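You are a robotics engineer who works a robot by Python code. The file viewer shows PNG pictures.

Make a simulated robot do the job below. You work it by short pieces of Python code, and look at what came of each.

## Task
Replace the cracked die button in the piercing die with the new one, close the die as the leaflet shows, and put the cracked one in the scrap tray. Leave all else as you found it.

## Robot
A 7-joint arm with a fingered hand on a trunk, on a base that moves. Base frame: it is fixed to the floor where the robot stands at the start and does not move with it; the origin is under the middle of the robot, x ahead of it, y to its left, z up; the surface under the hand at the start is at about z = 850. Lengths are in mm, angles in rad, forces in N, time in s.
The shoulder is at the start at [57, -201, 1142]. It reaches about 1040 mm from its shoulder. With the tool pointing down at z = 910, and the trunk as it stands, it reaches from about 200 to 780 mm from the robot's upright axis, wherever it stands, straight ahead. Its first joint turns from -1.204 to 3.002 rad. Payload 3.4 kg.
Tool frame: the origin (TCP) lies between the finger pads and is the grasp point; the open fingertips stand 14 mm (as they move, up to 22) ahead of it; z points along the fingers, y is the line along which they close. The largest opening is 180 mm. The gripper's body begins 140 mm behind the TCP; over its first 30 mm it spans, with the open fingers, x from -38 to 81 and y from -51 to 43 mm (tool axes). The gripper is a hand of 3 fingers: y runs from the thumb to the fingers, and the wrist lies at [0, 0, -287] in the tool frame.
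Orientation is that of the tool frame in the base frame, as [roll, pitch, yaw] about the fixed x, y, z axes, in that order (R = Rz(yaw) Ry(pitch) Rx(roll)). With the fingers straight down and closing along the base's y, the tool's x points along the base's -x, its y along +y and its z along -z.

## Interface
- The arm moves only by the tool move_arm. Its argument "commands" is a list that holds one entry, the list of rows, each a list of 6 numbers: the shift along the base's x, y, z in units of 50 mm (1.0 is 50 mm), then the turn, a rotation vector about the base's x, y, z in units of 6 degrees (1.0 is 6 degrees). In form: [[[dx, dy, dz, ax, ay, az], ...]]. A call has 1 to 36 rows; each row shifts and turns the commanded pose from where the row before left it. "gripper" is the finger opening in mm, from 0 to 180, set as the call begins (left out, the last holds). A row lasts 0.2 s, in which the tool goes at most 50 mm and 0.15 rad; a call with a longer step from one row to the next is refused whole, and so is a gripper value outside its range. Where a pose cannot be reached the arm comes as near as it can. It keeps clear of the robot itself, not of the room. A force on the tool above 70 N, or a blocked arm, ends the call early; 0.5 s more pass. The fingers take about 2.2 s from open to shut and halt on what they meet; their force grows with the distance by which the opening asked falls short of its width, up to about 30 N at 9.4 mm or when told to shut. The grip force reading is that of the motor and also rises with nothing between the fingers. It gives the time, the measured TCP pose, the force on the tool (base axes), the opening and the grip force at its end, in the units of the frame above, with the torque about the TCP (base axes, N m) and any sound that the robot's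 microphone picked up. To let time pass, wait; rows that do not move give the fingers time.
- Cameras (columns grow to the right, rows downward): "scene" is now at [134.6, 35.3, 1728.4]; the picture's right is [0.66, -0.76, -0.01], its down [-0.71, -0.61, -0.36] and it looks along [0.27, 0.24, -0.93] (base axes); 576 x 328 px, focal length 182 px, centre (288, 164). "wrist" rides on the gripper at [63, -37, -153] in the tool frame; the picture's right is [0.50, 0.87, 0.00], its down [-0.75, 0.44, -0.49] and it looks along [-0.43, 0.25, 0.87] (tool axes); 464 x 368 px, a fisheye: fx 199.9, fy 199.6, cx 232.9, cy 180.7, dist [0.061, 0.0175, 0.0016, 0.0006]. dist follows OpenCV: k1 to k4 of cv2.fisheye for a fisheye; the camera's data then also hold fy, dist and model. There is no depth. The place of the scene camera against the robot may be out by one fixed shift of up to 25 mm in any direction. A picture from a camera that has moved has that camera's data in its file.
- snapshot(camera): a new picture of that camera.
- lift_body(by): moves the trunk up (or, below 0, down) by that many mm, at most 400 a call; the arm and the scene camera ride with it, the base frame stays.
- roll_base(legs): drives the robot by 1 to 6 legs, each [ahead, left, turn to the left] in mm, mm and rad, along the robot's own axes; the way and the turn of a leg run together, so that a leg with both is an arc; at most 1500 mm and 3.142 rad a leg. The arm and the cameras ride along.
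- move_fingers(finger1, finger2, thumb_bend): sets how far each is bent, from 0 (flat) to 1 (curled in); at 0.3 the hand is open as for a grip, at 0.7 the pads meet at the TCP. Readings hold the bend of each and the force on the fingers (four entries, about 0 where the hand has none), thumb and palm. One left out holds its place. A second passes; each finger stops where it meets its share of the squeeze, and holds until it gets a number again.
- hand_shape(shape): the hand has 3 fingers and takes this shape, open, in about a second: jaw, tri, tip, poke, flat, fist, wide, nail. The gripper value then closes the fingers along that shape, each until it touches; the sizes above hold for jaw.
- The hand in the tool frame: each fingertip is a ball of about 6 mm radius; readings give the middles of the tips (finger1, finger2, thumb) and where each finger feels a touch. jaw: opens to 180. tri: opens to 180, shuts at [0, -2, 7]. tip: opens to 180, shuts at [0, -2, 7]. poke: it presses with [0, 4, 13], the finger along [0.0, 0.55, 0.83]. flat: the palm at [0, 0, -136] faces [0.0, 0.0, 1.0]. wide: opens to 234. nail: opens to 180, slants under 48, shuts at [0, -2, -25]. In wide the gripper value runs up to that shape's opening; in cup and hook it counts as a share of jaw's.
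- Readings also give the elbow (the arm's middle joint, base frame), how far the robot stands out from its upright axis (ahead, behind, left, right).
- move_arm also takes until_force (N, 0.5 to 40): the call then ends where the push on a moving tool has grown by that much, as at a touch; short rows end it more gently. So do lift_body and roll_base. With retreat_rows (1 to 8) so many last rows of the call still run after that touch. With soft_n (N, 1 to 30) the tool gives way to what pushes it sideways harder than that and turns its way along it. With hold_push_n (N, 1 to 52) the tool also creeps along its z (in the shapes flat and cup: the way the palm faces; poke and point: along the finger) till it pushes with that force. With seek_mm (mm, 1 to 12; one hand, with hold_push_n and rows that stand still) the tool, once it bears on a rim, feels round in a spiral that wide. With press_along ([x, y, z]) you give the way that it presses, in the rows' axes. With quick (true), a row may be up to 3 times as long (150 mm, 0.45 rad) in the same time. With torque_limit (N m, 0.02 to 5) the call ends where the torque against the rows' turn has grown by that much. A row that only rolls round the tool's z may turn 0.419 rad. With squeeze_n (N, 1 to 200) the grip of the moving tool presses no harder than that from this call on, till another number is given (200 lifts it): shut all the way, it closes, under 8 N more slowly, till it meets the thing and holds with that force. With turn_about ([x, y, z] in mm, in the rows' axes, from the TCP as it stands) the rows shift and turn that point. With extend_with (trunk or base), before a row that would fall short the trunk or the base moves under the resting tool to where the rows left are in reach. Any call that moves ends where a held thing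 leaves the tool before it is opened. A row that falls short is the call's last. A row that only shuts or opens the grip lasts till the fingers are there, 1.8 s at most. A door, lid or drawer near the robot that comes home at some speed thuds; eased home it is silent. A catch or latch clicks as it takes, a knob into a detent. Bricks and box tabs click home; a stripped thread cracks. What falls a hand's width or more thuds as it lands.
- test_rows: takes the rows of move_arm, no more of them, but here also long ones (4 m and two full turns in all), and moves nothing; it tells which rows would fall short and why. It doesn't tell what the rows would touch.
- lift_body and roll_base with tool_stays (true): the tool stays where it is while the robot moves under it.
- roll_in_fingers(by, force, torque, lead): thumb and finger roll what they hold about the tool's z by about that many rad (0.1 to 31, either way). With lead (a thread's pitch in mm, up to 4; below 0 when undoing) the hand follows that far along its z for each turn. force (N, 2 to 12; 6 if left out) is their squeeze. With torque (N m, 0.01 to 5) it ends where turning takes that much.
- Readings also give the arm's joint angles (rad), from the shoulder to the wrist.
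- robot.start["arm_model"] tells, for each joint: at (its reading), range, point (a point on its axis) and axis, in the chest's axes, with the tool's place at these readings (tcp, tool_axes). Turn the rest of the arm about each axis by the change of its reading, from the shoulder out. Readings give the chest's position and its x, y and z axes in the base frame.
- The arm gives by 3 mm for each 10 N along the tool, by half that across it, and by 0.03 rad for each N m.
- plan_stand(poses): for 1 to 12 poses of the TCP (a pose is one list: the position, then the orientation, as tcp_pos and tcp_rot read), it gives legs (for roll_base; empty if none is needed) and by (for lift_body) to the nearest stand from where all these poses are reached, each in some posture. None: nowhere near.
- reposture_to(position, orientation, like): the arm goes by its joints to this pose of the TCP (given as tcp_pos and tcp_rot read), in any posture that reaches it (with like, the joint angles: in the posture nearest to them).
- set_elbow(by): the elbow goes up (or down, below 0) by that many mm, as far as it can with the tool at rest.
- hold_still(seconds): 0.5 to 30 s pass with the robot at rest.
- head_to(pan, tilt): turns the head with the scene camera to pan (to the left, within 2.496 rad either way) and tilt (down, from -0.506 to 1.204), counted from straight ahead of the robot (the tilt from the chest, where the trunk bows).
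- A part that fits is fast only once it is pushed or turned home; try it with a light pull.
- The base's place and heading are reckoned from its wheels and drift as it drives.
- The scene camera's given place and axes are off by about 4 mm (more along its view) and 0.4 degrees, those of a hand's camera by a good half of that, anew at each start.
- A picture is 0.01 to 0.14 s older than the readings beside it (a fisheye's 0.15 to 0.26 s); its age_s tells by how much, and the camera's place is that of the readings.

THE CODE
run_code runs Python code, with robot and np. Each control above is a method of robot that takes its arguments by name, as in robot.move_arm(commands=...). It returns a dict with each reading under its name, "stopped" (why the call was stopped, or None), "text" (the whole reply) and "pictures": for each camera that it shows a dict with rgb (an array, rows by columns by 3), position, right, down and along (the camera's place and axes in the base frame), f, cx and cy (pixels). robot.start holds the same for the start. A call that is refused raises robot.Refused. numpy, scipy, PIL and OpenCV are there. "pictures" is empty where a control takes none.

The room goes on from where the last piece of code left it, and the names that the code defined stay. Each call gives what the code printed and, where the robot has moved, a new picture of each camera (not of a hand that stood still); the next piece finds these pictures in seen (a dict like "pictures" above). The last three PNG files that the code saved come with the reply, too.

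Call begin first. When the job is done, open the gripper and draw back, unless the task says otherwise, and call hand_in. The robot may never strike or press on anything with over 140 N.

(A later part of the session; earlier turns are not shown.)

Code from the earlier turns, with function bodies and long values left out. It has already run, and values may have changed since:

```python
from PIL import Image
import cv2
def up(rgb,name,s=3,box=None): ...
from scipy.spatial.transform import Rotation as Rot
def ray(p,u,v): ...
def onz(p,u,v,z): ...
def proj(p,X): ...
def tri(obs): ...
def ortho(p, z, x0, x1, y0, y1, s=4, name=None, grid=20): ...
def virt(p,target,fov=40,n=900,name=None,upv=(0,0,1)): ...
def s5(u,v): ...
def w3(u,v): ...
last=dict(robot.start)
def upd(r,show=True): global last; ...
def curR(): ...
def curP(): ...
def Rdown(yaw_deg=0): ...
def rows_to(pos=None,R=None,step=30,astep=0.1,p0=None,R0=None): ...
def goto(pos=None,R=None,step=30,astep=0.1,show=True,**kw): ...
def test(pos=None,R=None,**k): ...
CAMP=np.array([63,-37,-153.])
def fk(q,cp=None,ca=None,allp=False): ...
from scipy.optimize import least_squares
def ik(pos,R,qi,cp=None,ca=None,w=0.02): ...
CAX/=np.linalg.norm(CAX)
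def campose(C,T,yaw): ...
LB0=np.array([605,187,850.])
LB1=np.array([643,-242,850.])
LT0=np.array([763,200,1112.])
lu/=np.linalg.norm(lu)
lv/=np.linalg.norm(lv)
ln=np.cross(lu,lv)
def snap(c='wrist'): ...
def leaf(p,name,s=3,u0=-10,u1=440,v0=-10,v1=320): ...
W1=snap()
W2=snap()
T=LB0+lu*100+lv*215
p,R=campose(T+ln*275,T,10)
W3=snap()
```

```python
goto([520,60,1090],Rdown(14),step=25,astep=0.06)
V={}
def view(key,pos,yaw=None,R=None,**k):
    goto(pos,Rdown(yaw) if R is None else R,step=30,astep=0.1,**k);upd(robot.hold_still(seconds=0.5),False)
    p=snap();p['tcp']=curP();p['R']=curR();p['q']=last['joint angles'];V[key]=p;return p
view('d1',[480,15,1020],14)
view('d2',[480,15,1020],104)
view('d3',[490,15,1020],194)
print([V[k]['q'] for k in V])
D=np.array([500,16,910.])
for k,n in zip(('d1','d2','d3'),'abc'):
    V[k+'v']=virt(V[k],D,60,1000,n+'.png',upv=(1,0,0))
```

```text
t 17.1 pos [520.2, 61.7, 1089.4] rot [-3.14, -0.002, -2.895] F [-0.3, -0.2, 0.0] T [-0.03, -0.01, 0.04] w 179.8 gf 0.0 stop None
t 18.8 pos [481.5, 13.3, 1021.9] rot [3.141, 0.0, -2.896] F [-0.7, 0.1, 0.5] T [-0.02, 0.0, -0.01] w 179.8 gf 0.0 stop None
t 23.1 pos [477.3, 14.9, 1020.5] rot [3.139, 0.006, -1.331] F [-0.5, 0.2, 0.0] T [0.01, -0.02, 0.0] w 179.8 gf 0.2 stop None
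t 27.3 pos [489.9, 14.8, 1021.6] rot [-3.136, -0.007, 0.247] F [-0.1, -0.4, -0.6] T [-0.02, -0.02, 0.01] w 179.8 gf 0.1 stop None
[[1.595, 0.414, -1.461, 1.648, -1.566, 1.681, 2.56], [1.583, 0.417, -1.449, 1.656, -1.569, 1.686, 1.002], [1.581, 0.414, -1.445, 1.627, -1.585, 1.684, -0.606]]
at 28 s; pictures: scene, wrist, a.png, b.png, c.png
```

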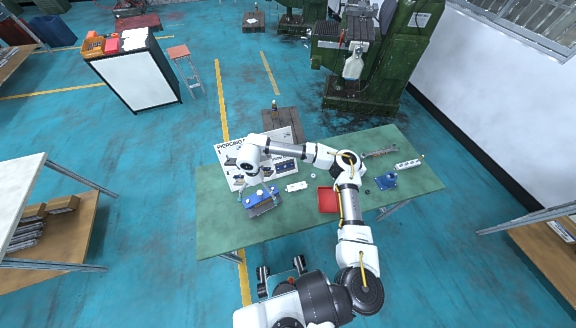

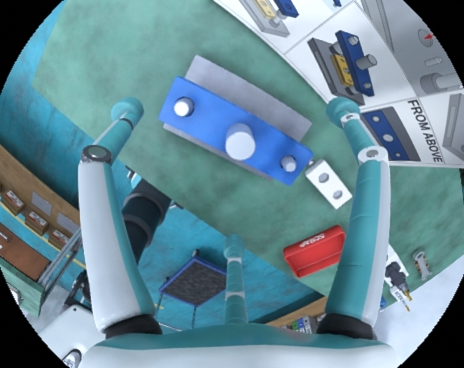

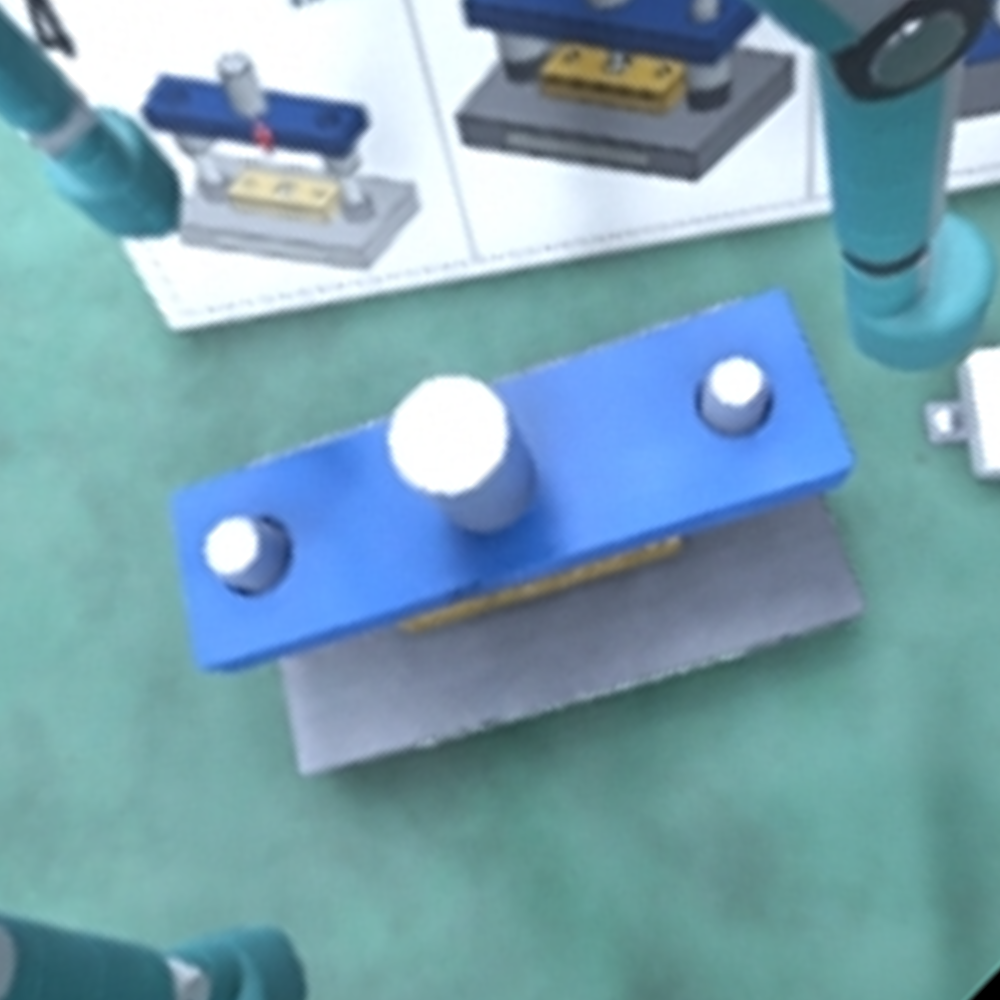

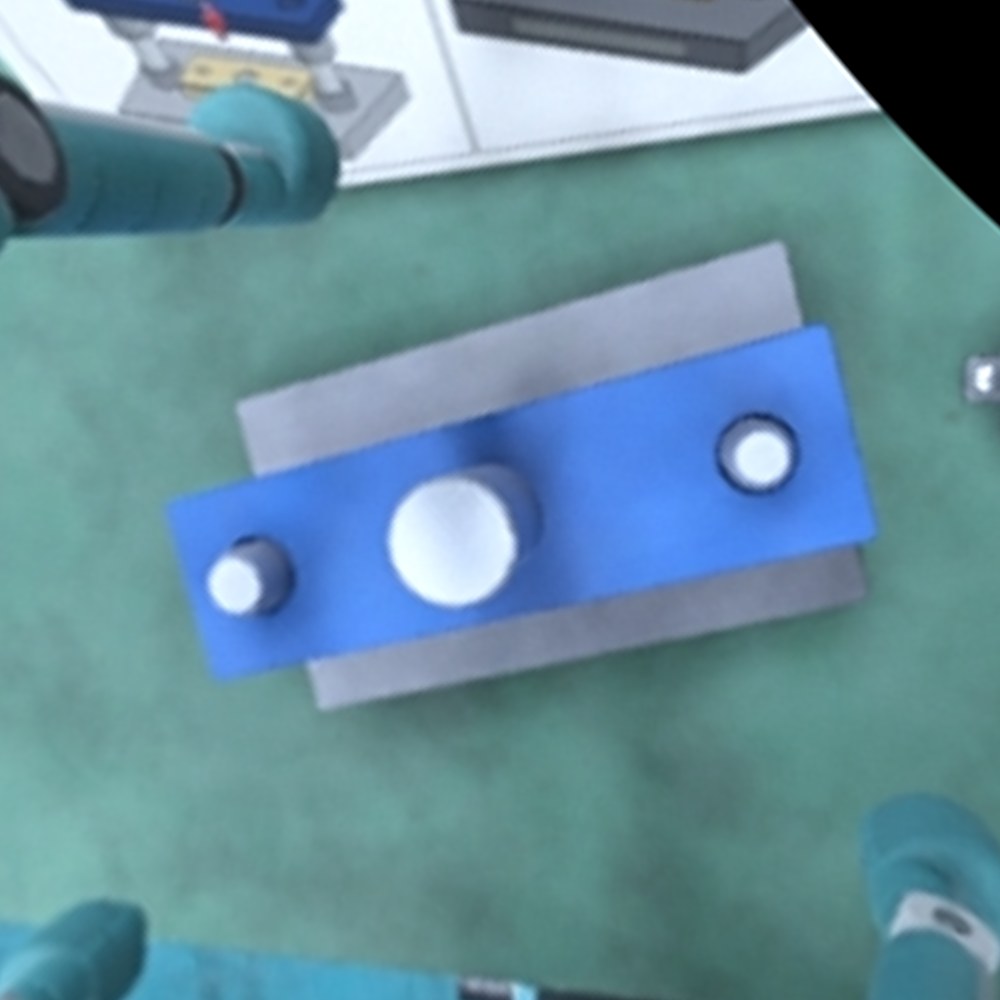

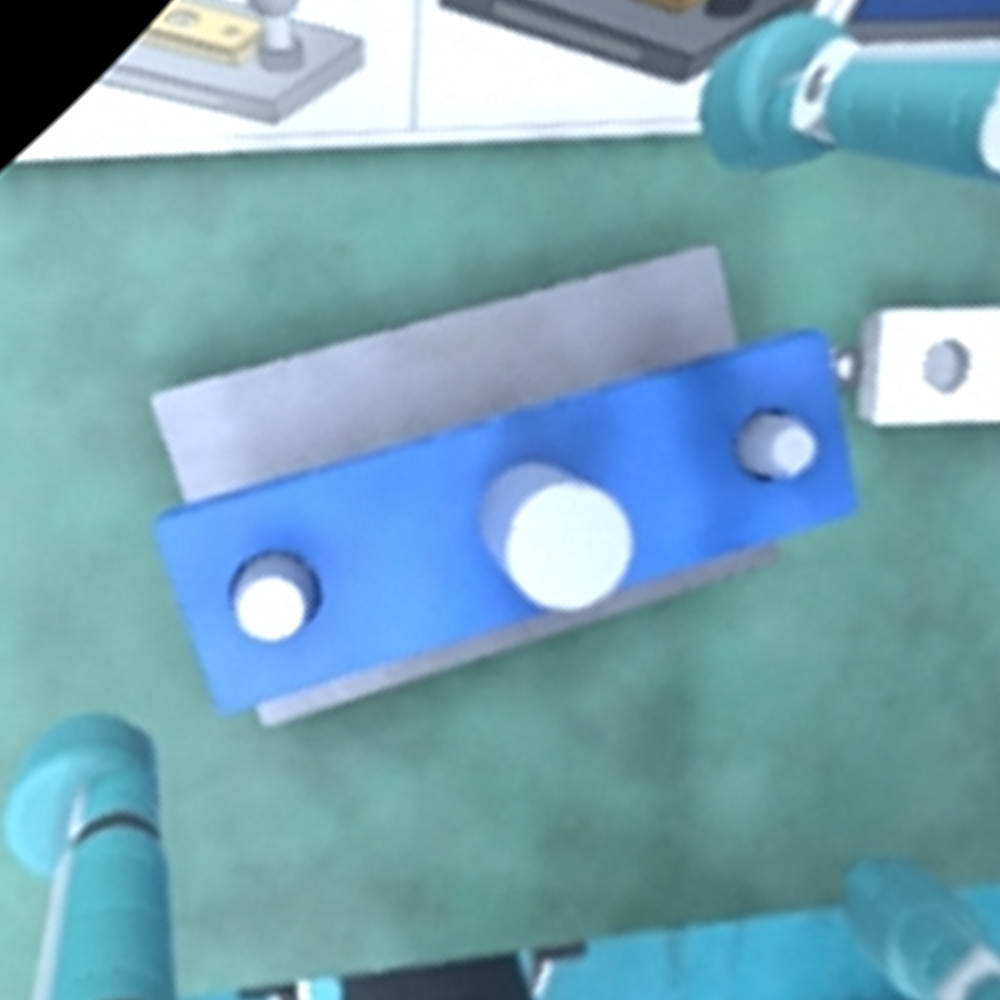

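```python
a,b,c=V['d1v'],V['d2v'],V['d3v']
pts={'shank':[(a,448,435),(b,452,541),(c,569,546)],
'pL':[(a,230,543),(b,235,587),(c,270,609)],
'pR':[(a,738,381),(b,760,459),(c,793,447)],
'tBL':[(a,172,493),(b,167,502),(c,156,526)],
'tBR':[(a,781,289),(b,826,324),(c,829,333)],
'tFR':[(a,853,462),(b,877,536),(c,858,511)],
'tFL':[(a,201,663),(b,217,681),(c,223,717)],
'bFL':[(a,301,773),(b,320,711),(c,267,727)],
'bFR':[(a,862,611),(b,866,596),(c,780,557)],
'bBL':[(b,237,404),(c,152,401)],
'bBR':[(b,782,241),(c,717,247)]}
P={}
for k,o in pts.items():
    P[k],e=tri(o);print(k,P[k],e)
for i,j in (('tBL','tBR'),('tFL','tFR'),('tBL','tFL'),('tBR','tFR'),('bFL','bFR'),('bBL','bBR'),('bFL','bBL'),('pL','pR')):
    d=P[j]-P[i];print(i,j,np.linalg.norm(d),np.degrees(np.arctan2(d[1],d[0])))
```

```text
shank [498.58  13.1  980.41] [[6.2, -3.3], [-2.5, -2.8], [-3.9, 6.2]]
pL [479.56  83.6  953.94] [[3.8, -0.1], [-2.6, -3.6], [-0.8, 4.7]]
pR [517.69 -57.55 953.61] [[4.0, -2.6], [-1.2, -5.8], [-3.2, 6.9]]
tBL [500.14 113.11 939.06] [[2.9, -1.1], [-1.3, 0.5], [-1.9, 1.2]]
tBR [549.74 -72.87 941.76] [[6.3, -4.6], [-3.0, -1.4], [-4.6, 4.4]]
tFR [497.38 -86.83 941.22] [[6.5, -2.4], [-4.4, -3.7], [-2.2, 4.2]]
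tFL [446.99  97.8  940.81] [[0.9, 1.5], [-2.0, -2.5], [1.4, 1.3]]
bFL [414.45  93.64 874.78] [[2.1, -0.8], [-0.6, -1.7], [-1.1, 2.9]]
bFR [467.27 -98.94 872.8 ] [[5.8, -3.3], [-2.4, -1.6], [-3.1, 3.6]]
bBL [529.99 125.46 871.68] [[0.0, -0.2], [-0.0, 0.2]]
bBR [582.72 -69.36 872.95] [[0.3, -1.8], [-0.4, 1.6]]
tBL tBR 192.5040643603157 -75.06715672529502
tFL tFR 191.3813665253756 -74.7348942574022
tBL tFL 55.33689556327561 -163.93024740567856
tBR tFR 54.19131058318055 -165.07782644690417
bFL bFR 199.70161665893585 -74.66171418658111
bBL bBR 201.83643346571378 -74.85688693434524
bFL bBL 119.8891677580859 15.396931897863537
pL pR 146.20358680399627 -74.88282586056519
at 28 s; pictures: none, as the robot has not moved
```

```python
goto([420,-20,1040],Rdown(20),step=30,astep=0.12)
C=np.array([270,-110,1040.])
p,R=campose(C,[500,13,895],15);print(p,R.apply([0,0,1]));t=test(p,R)
print(ik(p,R,np.array(last['joint angles'])))
```

```text
t 33.5 pos [420.0, -19.1, 1039.1] rot [3.134, 0.007, -2.792] F [-1.0, 0.8, 0.3] T [0.01, 0.01, -0.01] w 179.8 gf 0.0 stop None
[396.18 -45.23 947.1 ] [ 0.51  0.15 -0.85]
every row is in reach
fingertips at the last pose, as now bent (base frame): [[322.0, -4.0, 901.0], [463.0, 9.0, 988.0], [414.0, -139.0, 932.0]]
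(array([ 0.94,  0.73, -1.09,  2.48, -2.41,  1.74,  2.88]), np.float64(0.005403461770468254), np.float64(0.0297449030782726))
at 34 s; pictures: scene, wrist
```

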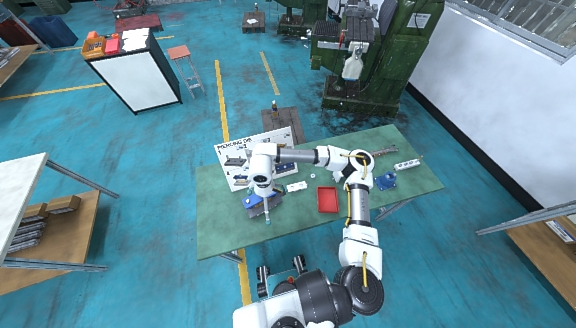

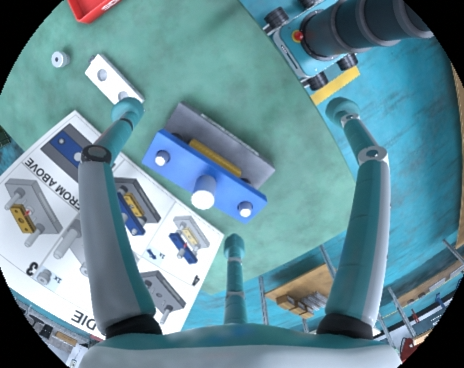

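```python
p=p+[-15,0,0]
view('f1',p,R=R)
V['f1v']=virt(V['f1'],[500,13,905],55,1100,'a.png')
```

```text
t 35.3 pos [383.8, -45.6, 947.5] rot [3.035, 0.549, -3.053] F [0.1, -0.8, -0.2] T [-0.03, -0.01, 0.01] w 179.8 gf 0.1 stop None
at 36 s; pictures: scene, wrist, a.png
```

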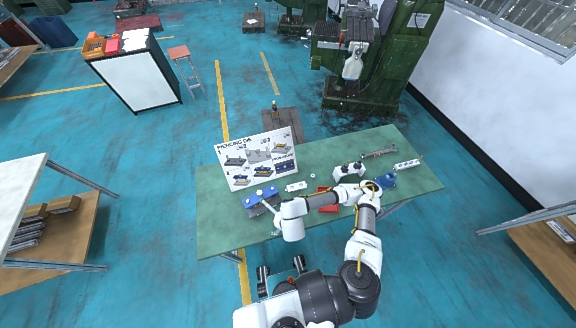

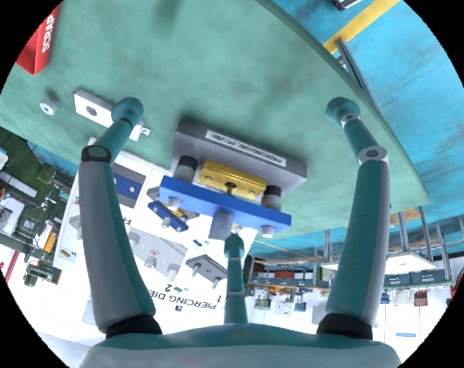

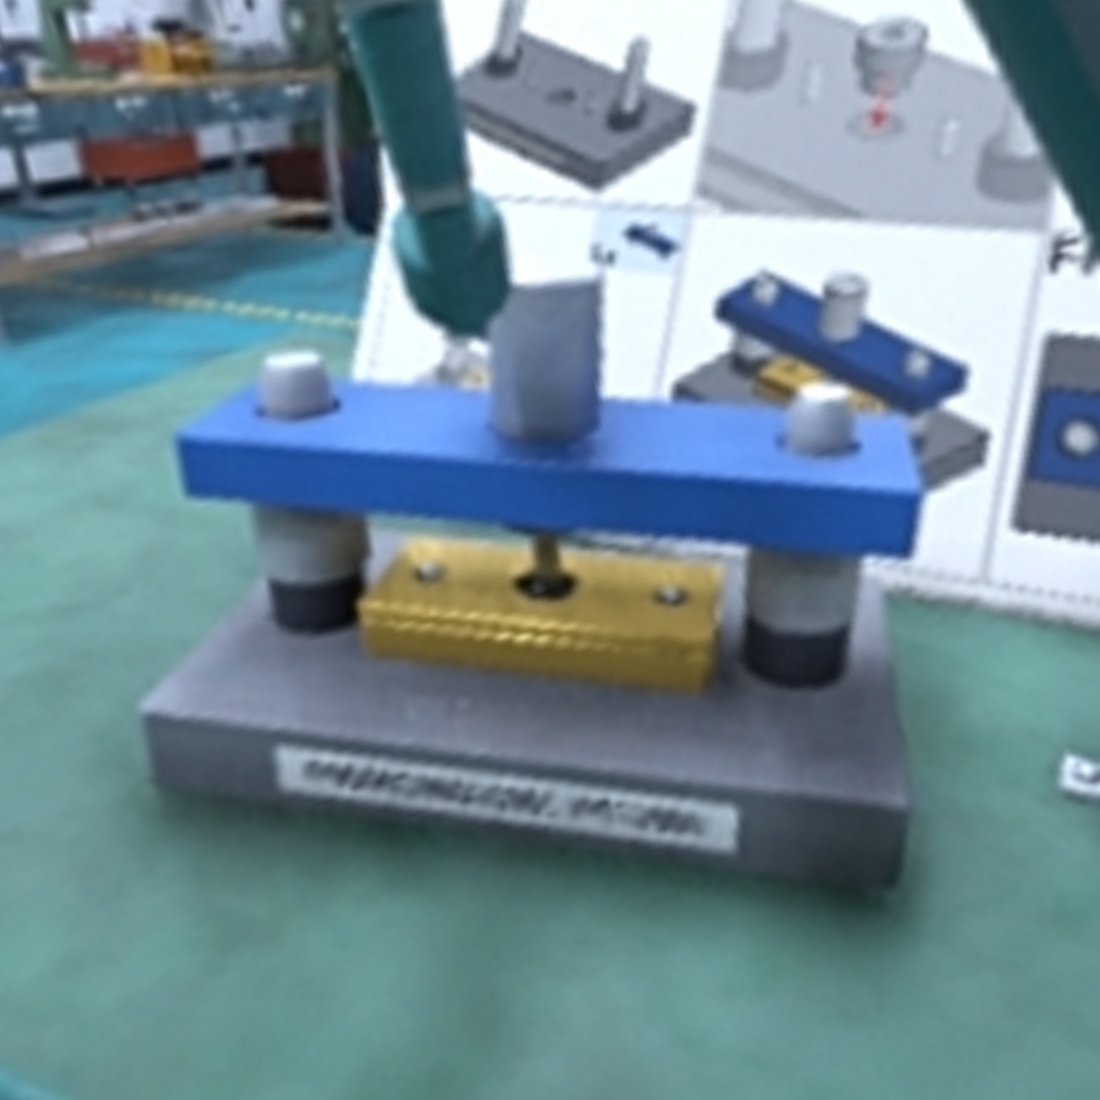

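```python
DC=np.array([498.6,13.0,0]);DY=15.2
ex=np.array([np.cos(np.radians(DY)),np.sin(np.radians(DY)),0]);ey=np.array([-ex[1],ex[0],0])
def onplane(p,u,v,off):
    d=ray(p,u,v);o=p['position'];t=(off-(o-DC)@ex)/(d@ex);X=o+t*d-DC;return np.array([X@ex,X@ey,X[2]])
f=V['f1v']
for n,u,v,off in [('top FL up',177,436,-27.5),('top FL dn',186,493,-27.5),('top FR up',921,492,-27.5),('top FR dn',914,557,-27.5),('base FL up',139,711,-60),('base FR up',910,810,-60),('base FR dn',899,888,-60),('bush R bottom',800,635,-15),('collar R bottom',795,688,-14),('bush L bottom',310,585,-16),('strip FL up',358,600,-20),('strip FR up',716,635,-20),('strip FR dn',708,692,-20),('dowel L',430,571,0),('dowel R',671,595,0),('hole',545,585,0),('punch l',532,550,0),('punch r',560,550,0),('pil top',823,390,0)]:
    print(n,onplane(f,u,v,off))
goto([400,-60,1040],Rdown(20),step=25,astep=0.08)
view('b1',[520,-290,960],20)
V['b1v']=virt(V['b1'],[570,-280,860],50,1000,'a.png',upv=(1,0,0))
```

```text
top FL up [-27.5   93.69 943.03]
top FL dn [-27.5   93.85 926.72]
top FR up [-27.5  -93.58 943.49]
top FR dn [-27.5 -94.5 926.8]
base FL up [-60.    97.75 877.52]
base FR up [-60.   -97.75 877.97]
base FR dn [-60.   -98.68 854.26]
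bush R bottom [-15.   -71.39 895.04]
collar R bottom [-14.   -71.85 877.65]
bush L bottom [-16.    66.53 895.44]
strip FL up [-20.    50.48 894.52]
strip FR up [-20.   -49.62 895.32]
strip FR dn [-20.   -48.72 877.14]
dowel L [  0.    35.59 895.07]
dowel R [ -0.   -35.68 894.99]
hole [  0.     0.83 894.19]
punch l [  0.     4.61 905.16]
punch r [  0.    -3.55 905.98]
pil top [  0.   -70.62 957.67]
t 38.0 pos [398.8, -59.0, 1039.5] rot [-3.14, 0.006, -2.79] F [0.2, -0.7, 0.1] T [0.01, 0.0, 0.0] w 179.8 gf 0.1 stop None
t 40.5 pos [519.1, -288.8, 960.3] rot [3.133, -0.003, -2.794] F [-0.6, -0.4, 0.1] T [0.0, -0.02, 0.03] w 179.8 gf 0.1 stop None
at 41 s; pictures: scene, wrist, a.png
```

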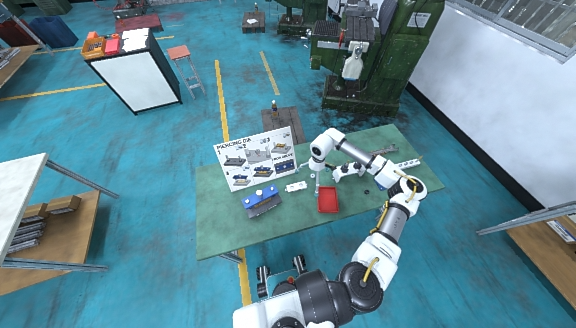

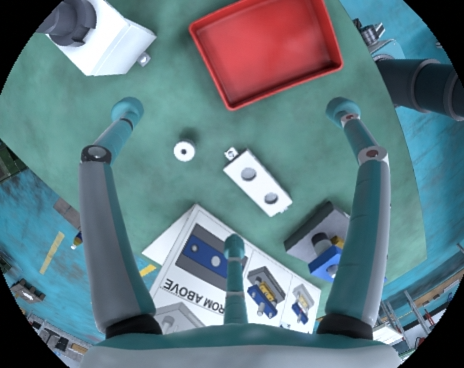

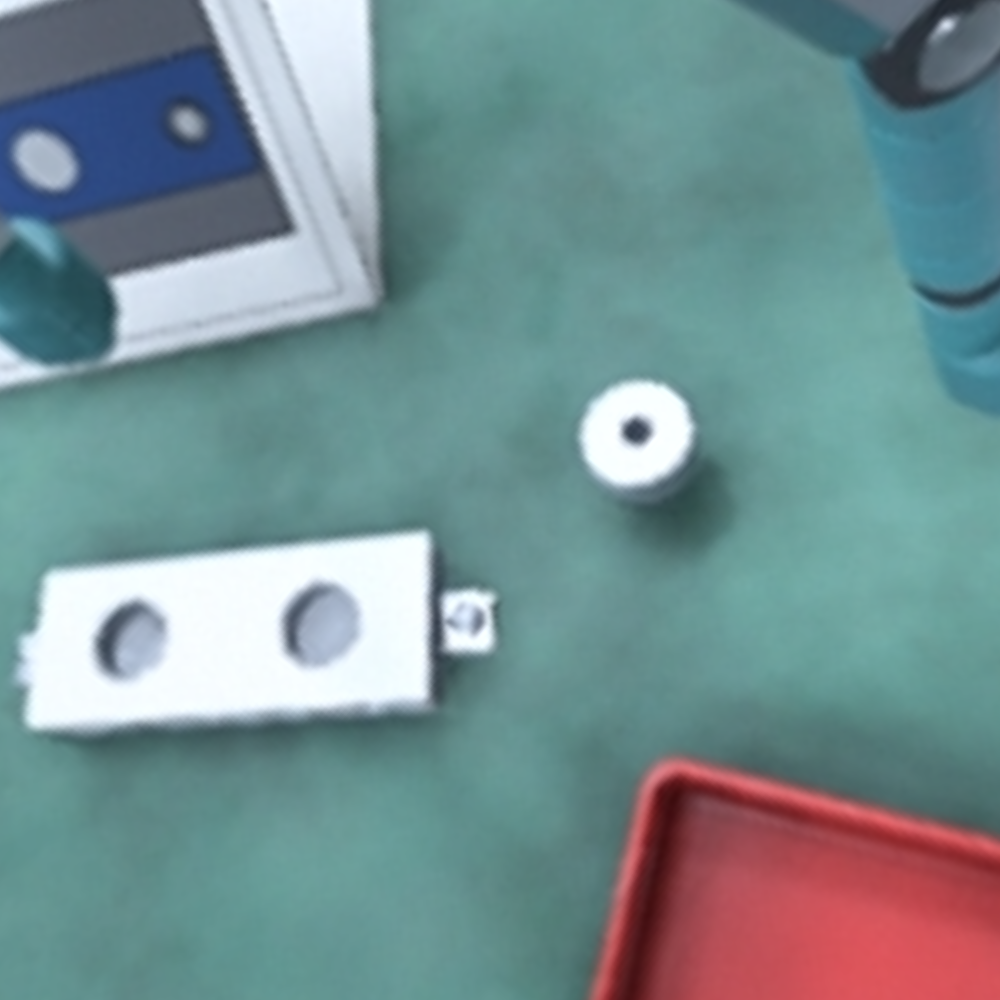

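```python
view('b2',[545,-290,950],110)
view('b3',[545,-290,950],200)
V['b2v']=virt(V['b2'],[570,-280,860],50,1000,'a.png',upv=(1,0,0))
V['b3v']=virt(V['b3'],[570,-280,860],50,1000,'b.png',upv=(1,0,0))
```

```text
t 44.8 pos [544.4, -293.6, 950.7] rot [-3.14, 0.003, -1.215] F [0.2, 0.1, -0.2] T [-0.03, 0.01, -0.02] w 179.8 gf 0.0 stop None
t 49.0 pos [544.7, -291.1, 949.9] rot [3.141, -0.001, 0.348] F [-0.3, 0.0, 0.4] T [-0.01, -0.04, -0.03] w 179.8 gf 0.1 stop None
at 49 s; pictures: scene, wrist, a.png, b.png
```

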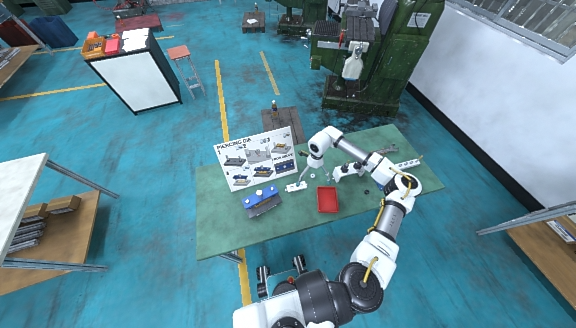

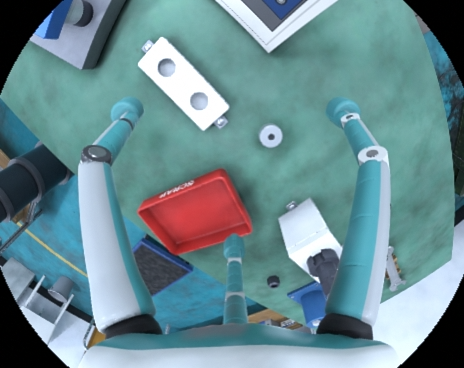

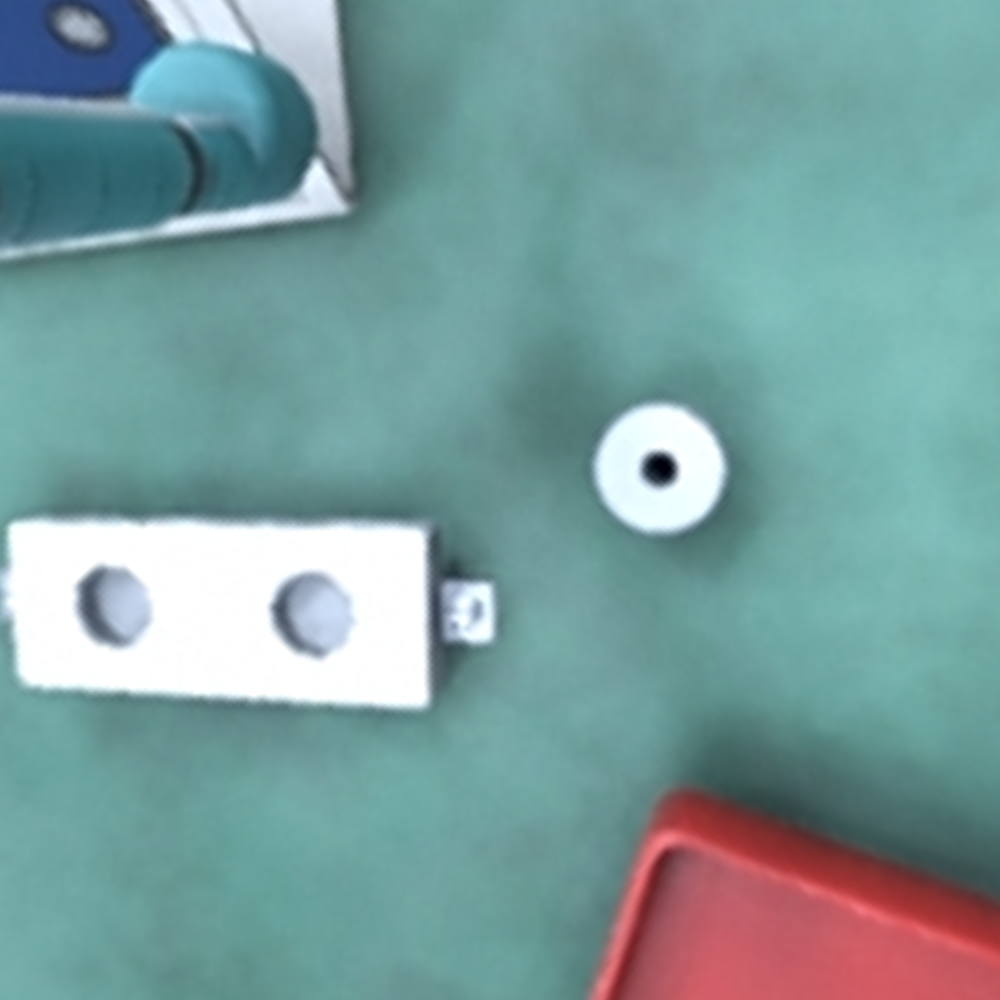

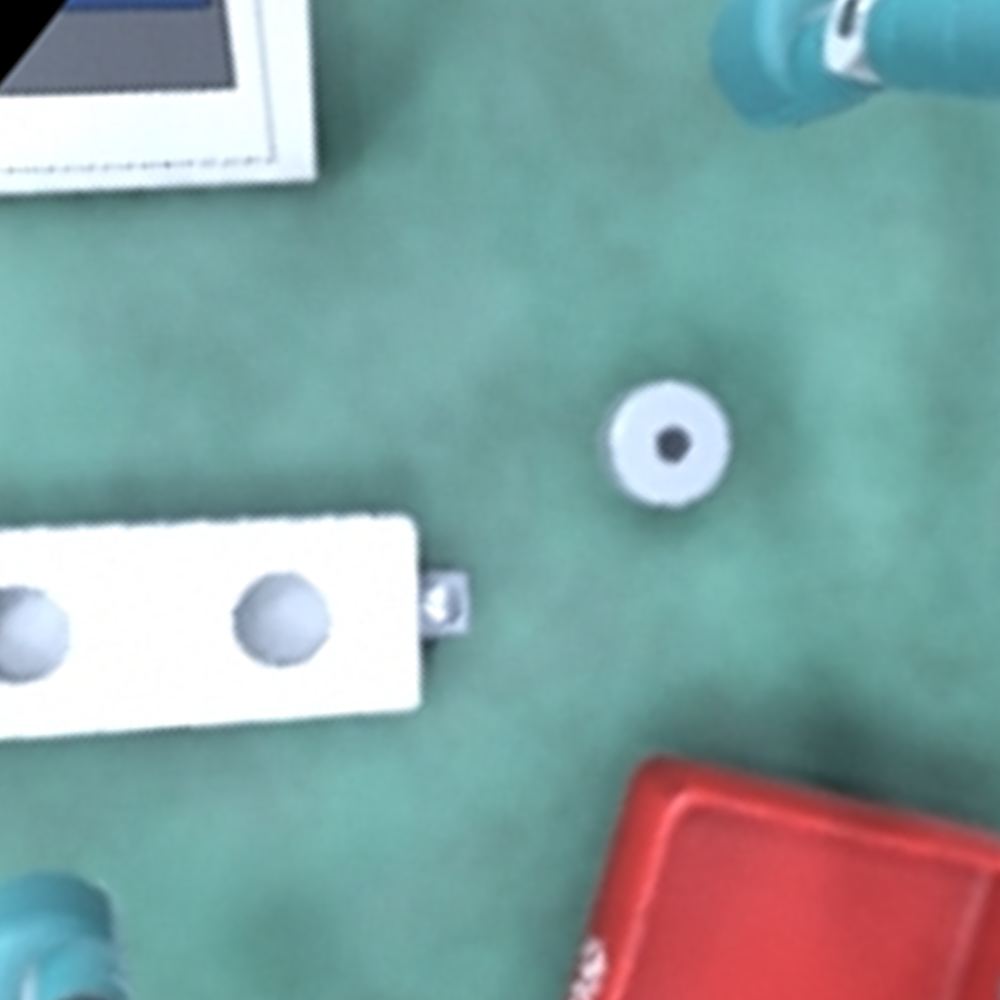

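```python
def raw(k,u,v):
    pv=V[k+'v'];return (k,)+tuple(proj(V[k],pv['position']+100*ray(pv,u,v)))
OB={}
for n,o in pts.items():
    OB[n]=[raw({id(a):'d1',id(b):'d2',id(c):'d3'}[id(p)],u,v) for p,u,v in o]
OB['tFL'].append(raw('f1',177,436));OB['tFR'].append(raw('f1',921,492));OB['bFL'].append(raw('f1',139,711));OB['bFR'].append(raw('f1',910,810))
OB['pL'].append(raw('f1',295,358));OB['pR'].append(raw('f1',823,390))
OB['new']=[raw('b1',637,433),raw('b2',660,468),raw('b3',670,443)]
OB['h1']=[raw('b1',322,624),raw('b2',313,613),raw('b3',282,619)]
OB['h2']=[raw('b1',131,640),raw('b2',114,605),raw('b3',20,634),raw('d3',945,366)]
OB['wBR']=[raw('b1',430,532),raw('b2',431,524),raw('b3',416,515)]
OB['wFR']=[raw('b1',432,703),raw('b2',429,708),raw('b3',420,709)]
OB['lf']=[raw('b1',378,306),raw('b2',350,211),raw('b3',317,180)]
def fix(p,m,e=None):
    R=p['R'];dR=Rot.from_rotvec(R.apply(m[3:]));q=dict(p)
    q['position']=p['position']+R.apply(m[:3])
    if e is not None:
        q['position']=q['position']+e[:3];dR=Rot.from_rotvec(e[3:])*dR
    for k in('right','down','along'):q[k]=dR.apply(np.array(p[k]))
    return q
def BA(OB,sp=0.3,sr=0.0015):
    ks=sorted({o[0] for v in OB.values() for o in v});ns=list(OB)
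    X0=[tri([(V[k],u,v) for k,u,v in OB[n]])[0] for n in ns]
    def f(x):
        m=x[:6];E=x[6:6+6*len(ks)].reshape(-1,6);X=x[6+6*len(ks):].reshape(-1,3)
        C={k:fix(V[k],m,E[i]) for i,k in enumerate(ks)}
        r=[(proj(C[k],X[j])-[u,v])/0.35 for j,n in enumerate(ns) for k,u,v in OB[n]]
        return np.r_[np.ravel(r),m[:3]/2.5,m[3:]/0.004,(E[:,:3]/sp).ravel(),(E[:,3:]/sr).ravel()]
    s=least_squares(f,np.r_[np.zeros(6+6*len(ks)),np.ravel(X0)],x_scale='jac',loss='soft_l1')
    x=s.x;cov=np.linalg.inv(s.jac.T@s.jac)
    print('rms',np.sqrt(np.mean(s.fun**2)),'m',x[:3],np.degrees(x[3:6]),'sd',np.sqrt(np.diag(cov))[:3],np.degrees(np.sqrt(np.diag(cov))[3:6]))
    E=x[6:6+6*len(ks)].reshape(-1,6)
    for k,e in zip(ks,E):print(k,e[:3],e[3:]*1000)
    return x[:6],dict(zip(ns,x[6+6*len(ks):].reshape(-1,3)))
M,P=BA(OB)
for k in P:print(k,P[k])
for k in ('d1','d2','d3','b1','b2','f1'):
    p=V[k];print(p['R'].inv().apply(p['position']-p['tcp']),p['R'].inv().apply(np.array(p['along']))*100)
```

```text
rms 0.7129328343508288 m [-1.56 -1.45 -3.09] [-0.15  0.01 -0.14] sd [0.78 0.66 3.37] [0.13 0.14 0.16]
b1 [-0.1   0.2   0.01] [1.31 0.55 0.55]
b2 [ 0.35 -0.09  0.01] [-0.43 -2.89 -0.14]
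b3 [-0.21 -0.07 -0.03] [-0.45  1.39 -0.17]
d1 [ 0.03 -0.05  0.31] [-0.43 -0.56  0.79]
d2 [ 0.09  0.06 -0.13] [ 0.16 -0.43  0.23]
d3 [ 0.02 -0.06 -0.34] [ 0.02 -1.22 -1.32]
f1 [-0.12  0.04  0.15] [ 1.02 -0.3   0.66]
shank [498.98  13.51 985.9 ]
pL [480.32  82.77 960.68]
pR [517.6  -55.91 960.99]
tBL [500.26 111.93 945.75]
tBR [549.61 -71.39 948.09]
tFR [497.86 -85.31 946.78]
tFL [447.81  97.21 946.41]
bFL [415.5   93.06 880.16]
bFR [468.25 -97.34 879.88]
bBL [529.37 124.46 879.71]
bBR [581.58 -66.82 881.67]
new [ 580.92 -316.9   874.82]
h1 [ 541.45 -230.41  861.67]
h2 [ 540.3  -174.81  862.51]
wBR [ 564.56 -260.7   861.67]
wFR [ 519.5  -261.35  862.63]
lf [ 639.72 -239.3   855.28]
[  63.23  -36.23 -151.52] [-42.69  24.55  87.03]
[  65.39  -36.72 -153.19] [-42.78  24.59  86.98]
[  64.44  -35.23 -151.79] [-42.75  24.59  86.99]
[  63.89  -37.89 -152.45] [-42.51  24.51  87.14]
[  61.98  -34.9  -150.69] [-42.41  24.48  87.19]
[  62.51  -37.28 -151.63] [-42.52  24.58  87.11]
at 49 s; pictures: none, as the robot has not moved
```

```python
goto([450,-200,1000],Rdown(105),step=30,astep=0.12)
rec=[]
for d in [(0,0,0),(10,0,0),(-10,0,0),(0,10,0),(0,-10,0),(0,0,-10),(0,0,10),(-10,0,0),(10,0,0)]:
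    r=robot.move_arm(commands=[[[d[0]/50,d[1]/50,d[2]/50,0,0,0],[0]*6,[0]*6,[0]*6]]);upd(r,False)
    w=r['pictures']['wrist']
    rec.append((d,curP(),w['position'],np.array(w['along']),fk(np.array(r['joint angles']))[0],r['tcp_rot']))
cum=np.zeros(3)
for d,p,c_,al,fq,ro in rec:
    cum+=d;print(d,p-cum,c_-cum,al*1000,fq-cum,np.array(ro)*1000)
```

```text
t 52.8 pos [450.1, -199.3, 1001.5] rot [-3.141, 0.0, -1.308] F [-0.3, -0.6, 0.0] T [0.03, -0.02, 0.0] w 179.8 gf 0.0 stop None
Traceback (most recent call last):
  File "code16", line 6, in <module>
    w=r['pictures']['wrist']
      ~~~~~~~~~~~~~^^^^^^^^^
KeyError: 'wrist'
at 54 s; pictures: scene, wrist
```

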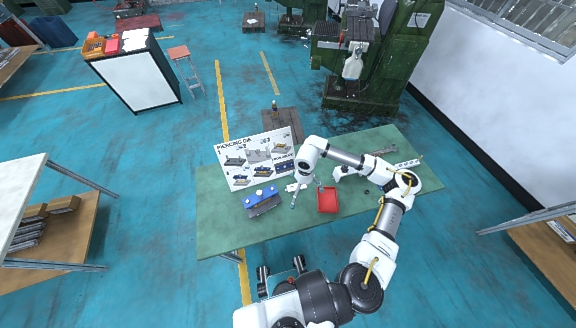

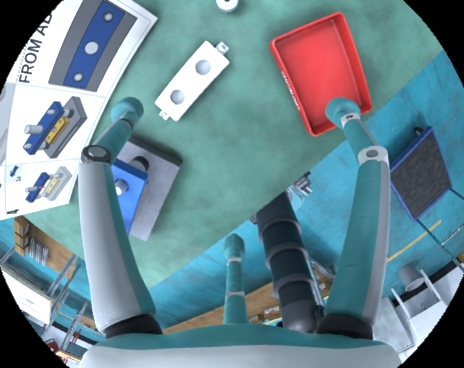

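```python
rec=[]
for d in [(0,0,0),(10,0,0),(-10,0,0),(0,10,0),(0,-10,0),(0,0,-10),(0,0,10),(-10,0,0),(10,0,0)]:
    r=robot.move_arm(commands=[[[d[0]/50,d[1]/50,d[2]/50,0,0,0],[0]*6,[0]*6,[0]*6]]);upd(r,False)
    s=robot.snapshot(camera='wrist');w=s['pictures']['wrist']
    rec.append((d,curP(),w['position'],np.array(w['along']),fk(np.array(r['joint angles']))[0],r['tcp_rot']))
print(s.keys(),r['pictures'].keys(),s['text'])
cum=np.zeros(3)
for d,p,c_,al,fq,ro in rec:
    cum+=d;print(d,p-cum,c_-cum,al*1000,fq-cum,np.array(ro)*1000)
```

```text
dict_keys(['stopped', 'text', 'taken', 'pictures']) dict_keys([]) taken
(0, 0, 0) [ 450.  -199.2 1001.4] [ 502.4 -251.7 1153.3] [-349.5  346.4 -870.6] [ 447.75 -193.62 1002.78] [-3141.     1. -1305.]
(10, 0, 0) [ 449.8 -199.9 1000.2] [ 501.6 -250.9 1151.9] [-348.4  346.3 -871.1] [ 447.79 -194.52 1000.78] [-3141.     1. -1305.]
(-10, 0, 0) [ 450.1 -199.5  998.9] [ 500.6 -251.4 1152. ] [-347.9  347.2 -870.8] [ 447.31 -193.73 1001.08] [-3140.     1. -1305.]
(0, 10, 0) [ 448.2 -199.6  998.9] [ 500.2 -251.2 1151.7] [-348.4  347.2 -870.7] [ 446.74 -193.55 1001.24] [-3141.     1. -1305.]
(0, -10, 0) [ 448.1 -197.3 1000.3] [ 500.2 -251.1 1152. ] [-348.9  348.1 -870.1] [ 446.09 -193.81 1001.31] [-3141.     1. -1305.]
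(0, 0, -10) [ 447.7 -198.2 1000.6] [ 500.2 -251.3 1153. ] [-349.4  347.  -870.4] [ 445.96 -193.54 1002.18] [-3140.     1. -1305.]
(0, 0, 10) [ 448.3 -198.2 1000. ] [ 500.9 -251.4 1151.9] [-347.2  347.8 -870.8] [ 446.43 -194.2  1001.53] [-3141.     1. -1305.]
(-10, 0, 0) [ 449.4 -200.4  999.5] [ 501.5 -252.5 1151.7] [-349.5  346.9 -870.4] [ 447.5  -195.13 1001.19] [-3140.     1. -1305.]
(10, 0, 0) [ 449.4 -200.  1000.1] [ 500.2 -251.9 1153.4] [-348.4  348.1 -870.3] [ 447.14 -195.35 1002.58] [-3141.     1. -1305.]
at 62 s; pictures: scene, wrist
```

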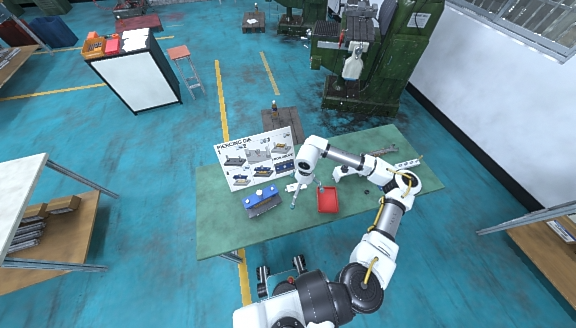

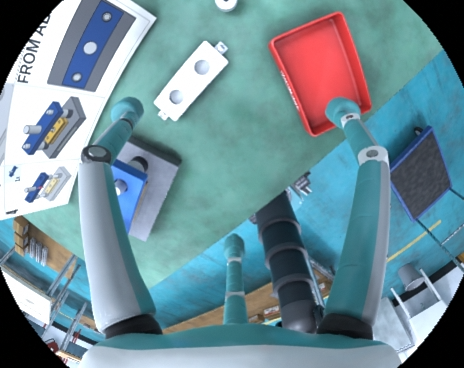

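```python
Z=[0.]*6
def grip(w,n=3,show=True,**k):
    r=robot.move_arm(commands=[[Z]*n],gripper=w,**k);upd(r,False)
    if show:print('w',r['gripper_width'],'gf',r['grip_force'],'tips',r['fingertips'],'ff',r['finger forces'],'F',r['force'],'T',r['torque'],r['stopped'])
    return r
ims=[]
for sh in ('jaw','tri','tip','nail'):
    robot.hand_shape(shape=sh);print(sh)
    for w in (80,55,40,28,0):
        grip(w,6)
        if w in(55,28): ims.append(snap()['rgb'])
Image.fromarray(np.vstack([np.hstack(ims[0::2]),np.hstack(ims[1::2])])).save('a.png')
print(last['text'])
```

```text
jaw
w 79.1 gf 0.0 tips [[40.8, 23.3, 7.0], [-39.4, 23.1, 7.0], [0.6, -45.4, 7.1]] ff [0.0, 0.0, 0.0, 0.1, 0.0, 0.0] F [0.8, -0.7, -0.8] T [-0.01, 0.0, -0.02] None
w 55.1 gf 0.1 tips [[28.6, 16.7, 6.9], [-29.1, 18.0, 7.5], [0.2, -33.0, 6.8]] ff [0.0, 0.0, 0.0, 0.1, 0.1, 0.0] F [0.4, 0.9, 0.5] T [-0.02, -0.02, -0.03] None
w 39.9 gf 0.0 tips [[22.8, 13.2, 7.0], [-22.4, 12.5, 6.4], [-0.2, -26.5, 7.0]] ff [0.1, 0.0, 0.0, 0.0, 0.0, 0.1] F [-0.3, 0.7, -0.6] T [0.02, -0.01, 0.0] None
w 28.0 gf 0.0 tips [[16.5, 10.7, 7.1], [-17.9, 9.2, 7.9], [1.0, -19.9, 7.4]] ff [0.0, 0.0, 0.1, 0.0, 0.1, 0.1] F [-0.4, 0.3, 0.7] T [0.02, -0.02, 0.01] None
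w 0.0 gf 30.4 tips [[3.2, 4.0, 7.2], [-3.2, 4.7, 7.2], [-0.3, -0.5, 4.0]] ff [0.1, 0.0, 0.1, 0.0, 0.0, 0.1] F [0.7, -0.3, -0.8] T [-0.01, -0.01, 0.01] None
tri
w 79.6 gf 0.0 tips [[39.7, 22.7, 6.6], [-40.0, 22.6, 6.5], [0.3, -46.3, 7.0]] ff [0.1, 0.0, 0.0, 0.0, 0.0, 0.1] F [-0.9, 0.0, -0.6] T [0.01, 0.01, 0.02] None
w 53.4 gf 0.2 tips [[28.8, 17.1, 7.6], [-28.9, 17.0, 6.8], [-0.4, -33.4, 6.4]] ff [0.1, 0.0, 0.1, 0.0, 0.0, 0.1] F [-0.3, -0.1, -0.1] T [-0.01, 0.01, 0.03] None
w 39.7 gf 0.2 tips [[22.1, 12.9, 6.7], [-23.4, 13.1, 6.5], [0.7, -26.6, 7.2]] ff [0.0, 0.0, 0.1, 0.1, 0.1, 0.1] F [-1.0, 0.4, 0.2] T [0.0, 0.01, -0.02] None
w 29.2 gf 0.0 tips [[17.0, 9.8, 6.9], [-18.0, 9.3, 7.0], [1.0, -21.5, 6.9]] ff [0.0, 0.0, 0.0, 0.0, 0.1, 0.0] F [0.5, -0.2, 0.4] T [0.0, 0.02, -0.03] None
w 0.0 gf 30.9 tips [[3.5, 3.6, 6.9], [-2.9, 3.8, 7.4], [1.5, -1.6, 4.9]] ff [0.0, 0.0, 0.0, 0.1, 0.0, 0.0] F [0.0, 0.1, 0.4] T [-0.01, -0.01, -0.01] None
tip
w 79.8 gf 0.1 tips [[39.5, 23.2, 6.9], [-40.2, 23.2, 7.3], [0.0, -46.2, 7.4]] ff [0.0, 0.1, 0.0, 0.0, 0.1, 0.0] F [-0.1, -0.7, 0.0] T [-0.03, 0.05, 0.02] None
w 54.4 gf 0.1 tips [[28.7, 17.0, 7.0], [-29.1, 17.1, 8.0], [0.0, -34.5, 7.2]] ff [0.0, 0.0, 0.0, 0.0, 0.0, 0.0] F [-0.5, 0.5, -0.6] T [0.03, -0.01, -0.01] None
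w 40.9 gf 0.0 tips [[24.0, 12.9, 7.0], [-23.4, 13.6, 7.0], [0.6, -27.3, 7.2]] ff [0.0, 0.0, 0.0, 0.0, 0.0, 0.1] F [-0.1, 0.4, 0.4] T [0.02, 0.02, 0.03] None
w 27.6 gf 0.1 tips [[18.1, 9.6, 7.1], [-19.0, 10.1, 6.9], [0.0, -20.3, 7.5]] ff [0.0, 0.0, 0.0, 0.1, 0.1, 0.1] F [-0.1, -0.6, -0.4] T [0.0, 0.01, 0.05] None
w 0.4 gf 30.4 tips [[4.5, 4.1, 6.9], [-2.3, 3.4, 6.4], [0.0, -1.3, 4.3]] ff [0.0, 0.0, 0.1, 0.0, 0.1, 0.0] F [-0.1, 0.2, 0.2] T [0.02, 0.01, 0.01] None
nail
w 79.7 gf 0.1 tips [[40.0, 22.3, 6.9], [-39.3, 22.8, 7.3], [-0.5, -45.4, 7.2]] ff [0.1, 0.0, 0.0, 0.1, 0.0, 0.0] F [0.2, -0.2, 0.3] T [-0.01, 0.03, 0.03] None
w 55.1 gf 0.1 tips [[30.4, 17.0, -14.8], [-28.8, 16.8, -15.9], [-0.1, -33.6, -16.0]] ff [0.0, 0.0, 0.0, 0.0, 0.0, 0.0] F [0.2, 0.1, 0.3] T [-0.01, 0.01, 0.01] None
w 38.9 gf 0.1 tips [[23.6, 12.4, -24.1], [-21.9, 13.0, -25.1], [-0.6, -26.6, -25.2]] ff [0.1, 0.0, 0.0, 0.0, 0.1, 0.1] F [-0.5, 0.5, 0.4] T [0.0, 0.02, -0.03] None
w 27.8 gf 0.0 tips [[17.7, 9.5, -25.2], [-18.4, 10.7, -24.0], [0.9, -19.9, -24.6]] ff [0.0, 0.0, 0.1, 0.0, 0.0, 0.1] F [-0.7, 0.5, 1.2] T [0.02, -0.03, -0.03] None
w 0.0 gf 30.2 tips [[4.7, 2.9, -26.5], [-4.1, 3.1, -26.0], [-0.3, -3.0, -25.5]] ff [0.0, 0.0, 0.0, 0.0, 0.0, 0.0] F [0.1, -0.2, 0.4] T [-0.01, -0.03, -0.02] None
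time: 108.8
tcp_pos: [449.4, -199.9, 1000.0]
tcp_rot: [-3.141, 0.001, -1.305]
force: [0.1, -0.2, 0.4]
mean force: [0.21, -0.05, 0.12]
torque: [-0.01, -0.03, -0.02]
gripper_width: 0.0
grip_force: 30.2
shape: nail
bend: [0.75, 0.75, 0.51]
finger forces: [0.0, 0.0, 0.0, 0.0, 0.0, 0.0]
fingertips: [[4.7, 2.9, -26.5], [-4.1, 3.1, -26.0], [-0.3, -3.0, -25.5]]
joint angles: [1.491, 0.976, -1.391, 1.934, -1.597, 1.681, 0.686]
elbow: [265.8, -501.1, 1251.5]
joints allow a turn about the tool's z of: [2.269, -3.665]
trunk travel left (down, up): [-380.0, 162.0]
robot x, y, heading: [1.4, 3.6, -0.001]
stands out: [553.0, 256.0, 238.0, 584.0]
chest position: [10.9, -4.1, 1271.2]
chest axes: [[0.9997, 0.0001, -0.0253], [0.0, 1.0, 0.0047], [0.0253, -0.0047, 0.9997]]
head pan, tilt: [-0.25, 1.0]
at 109 s; pictures: scene, wrist, a.png
```

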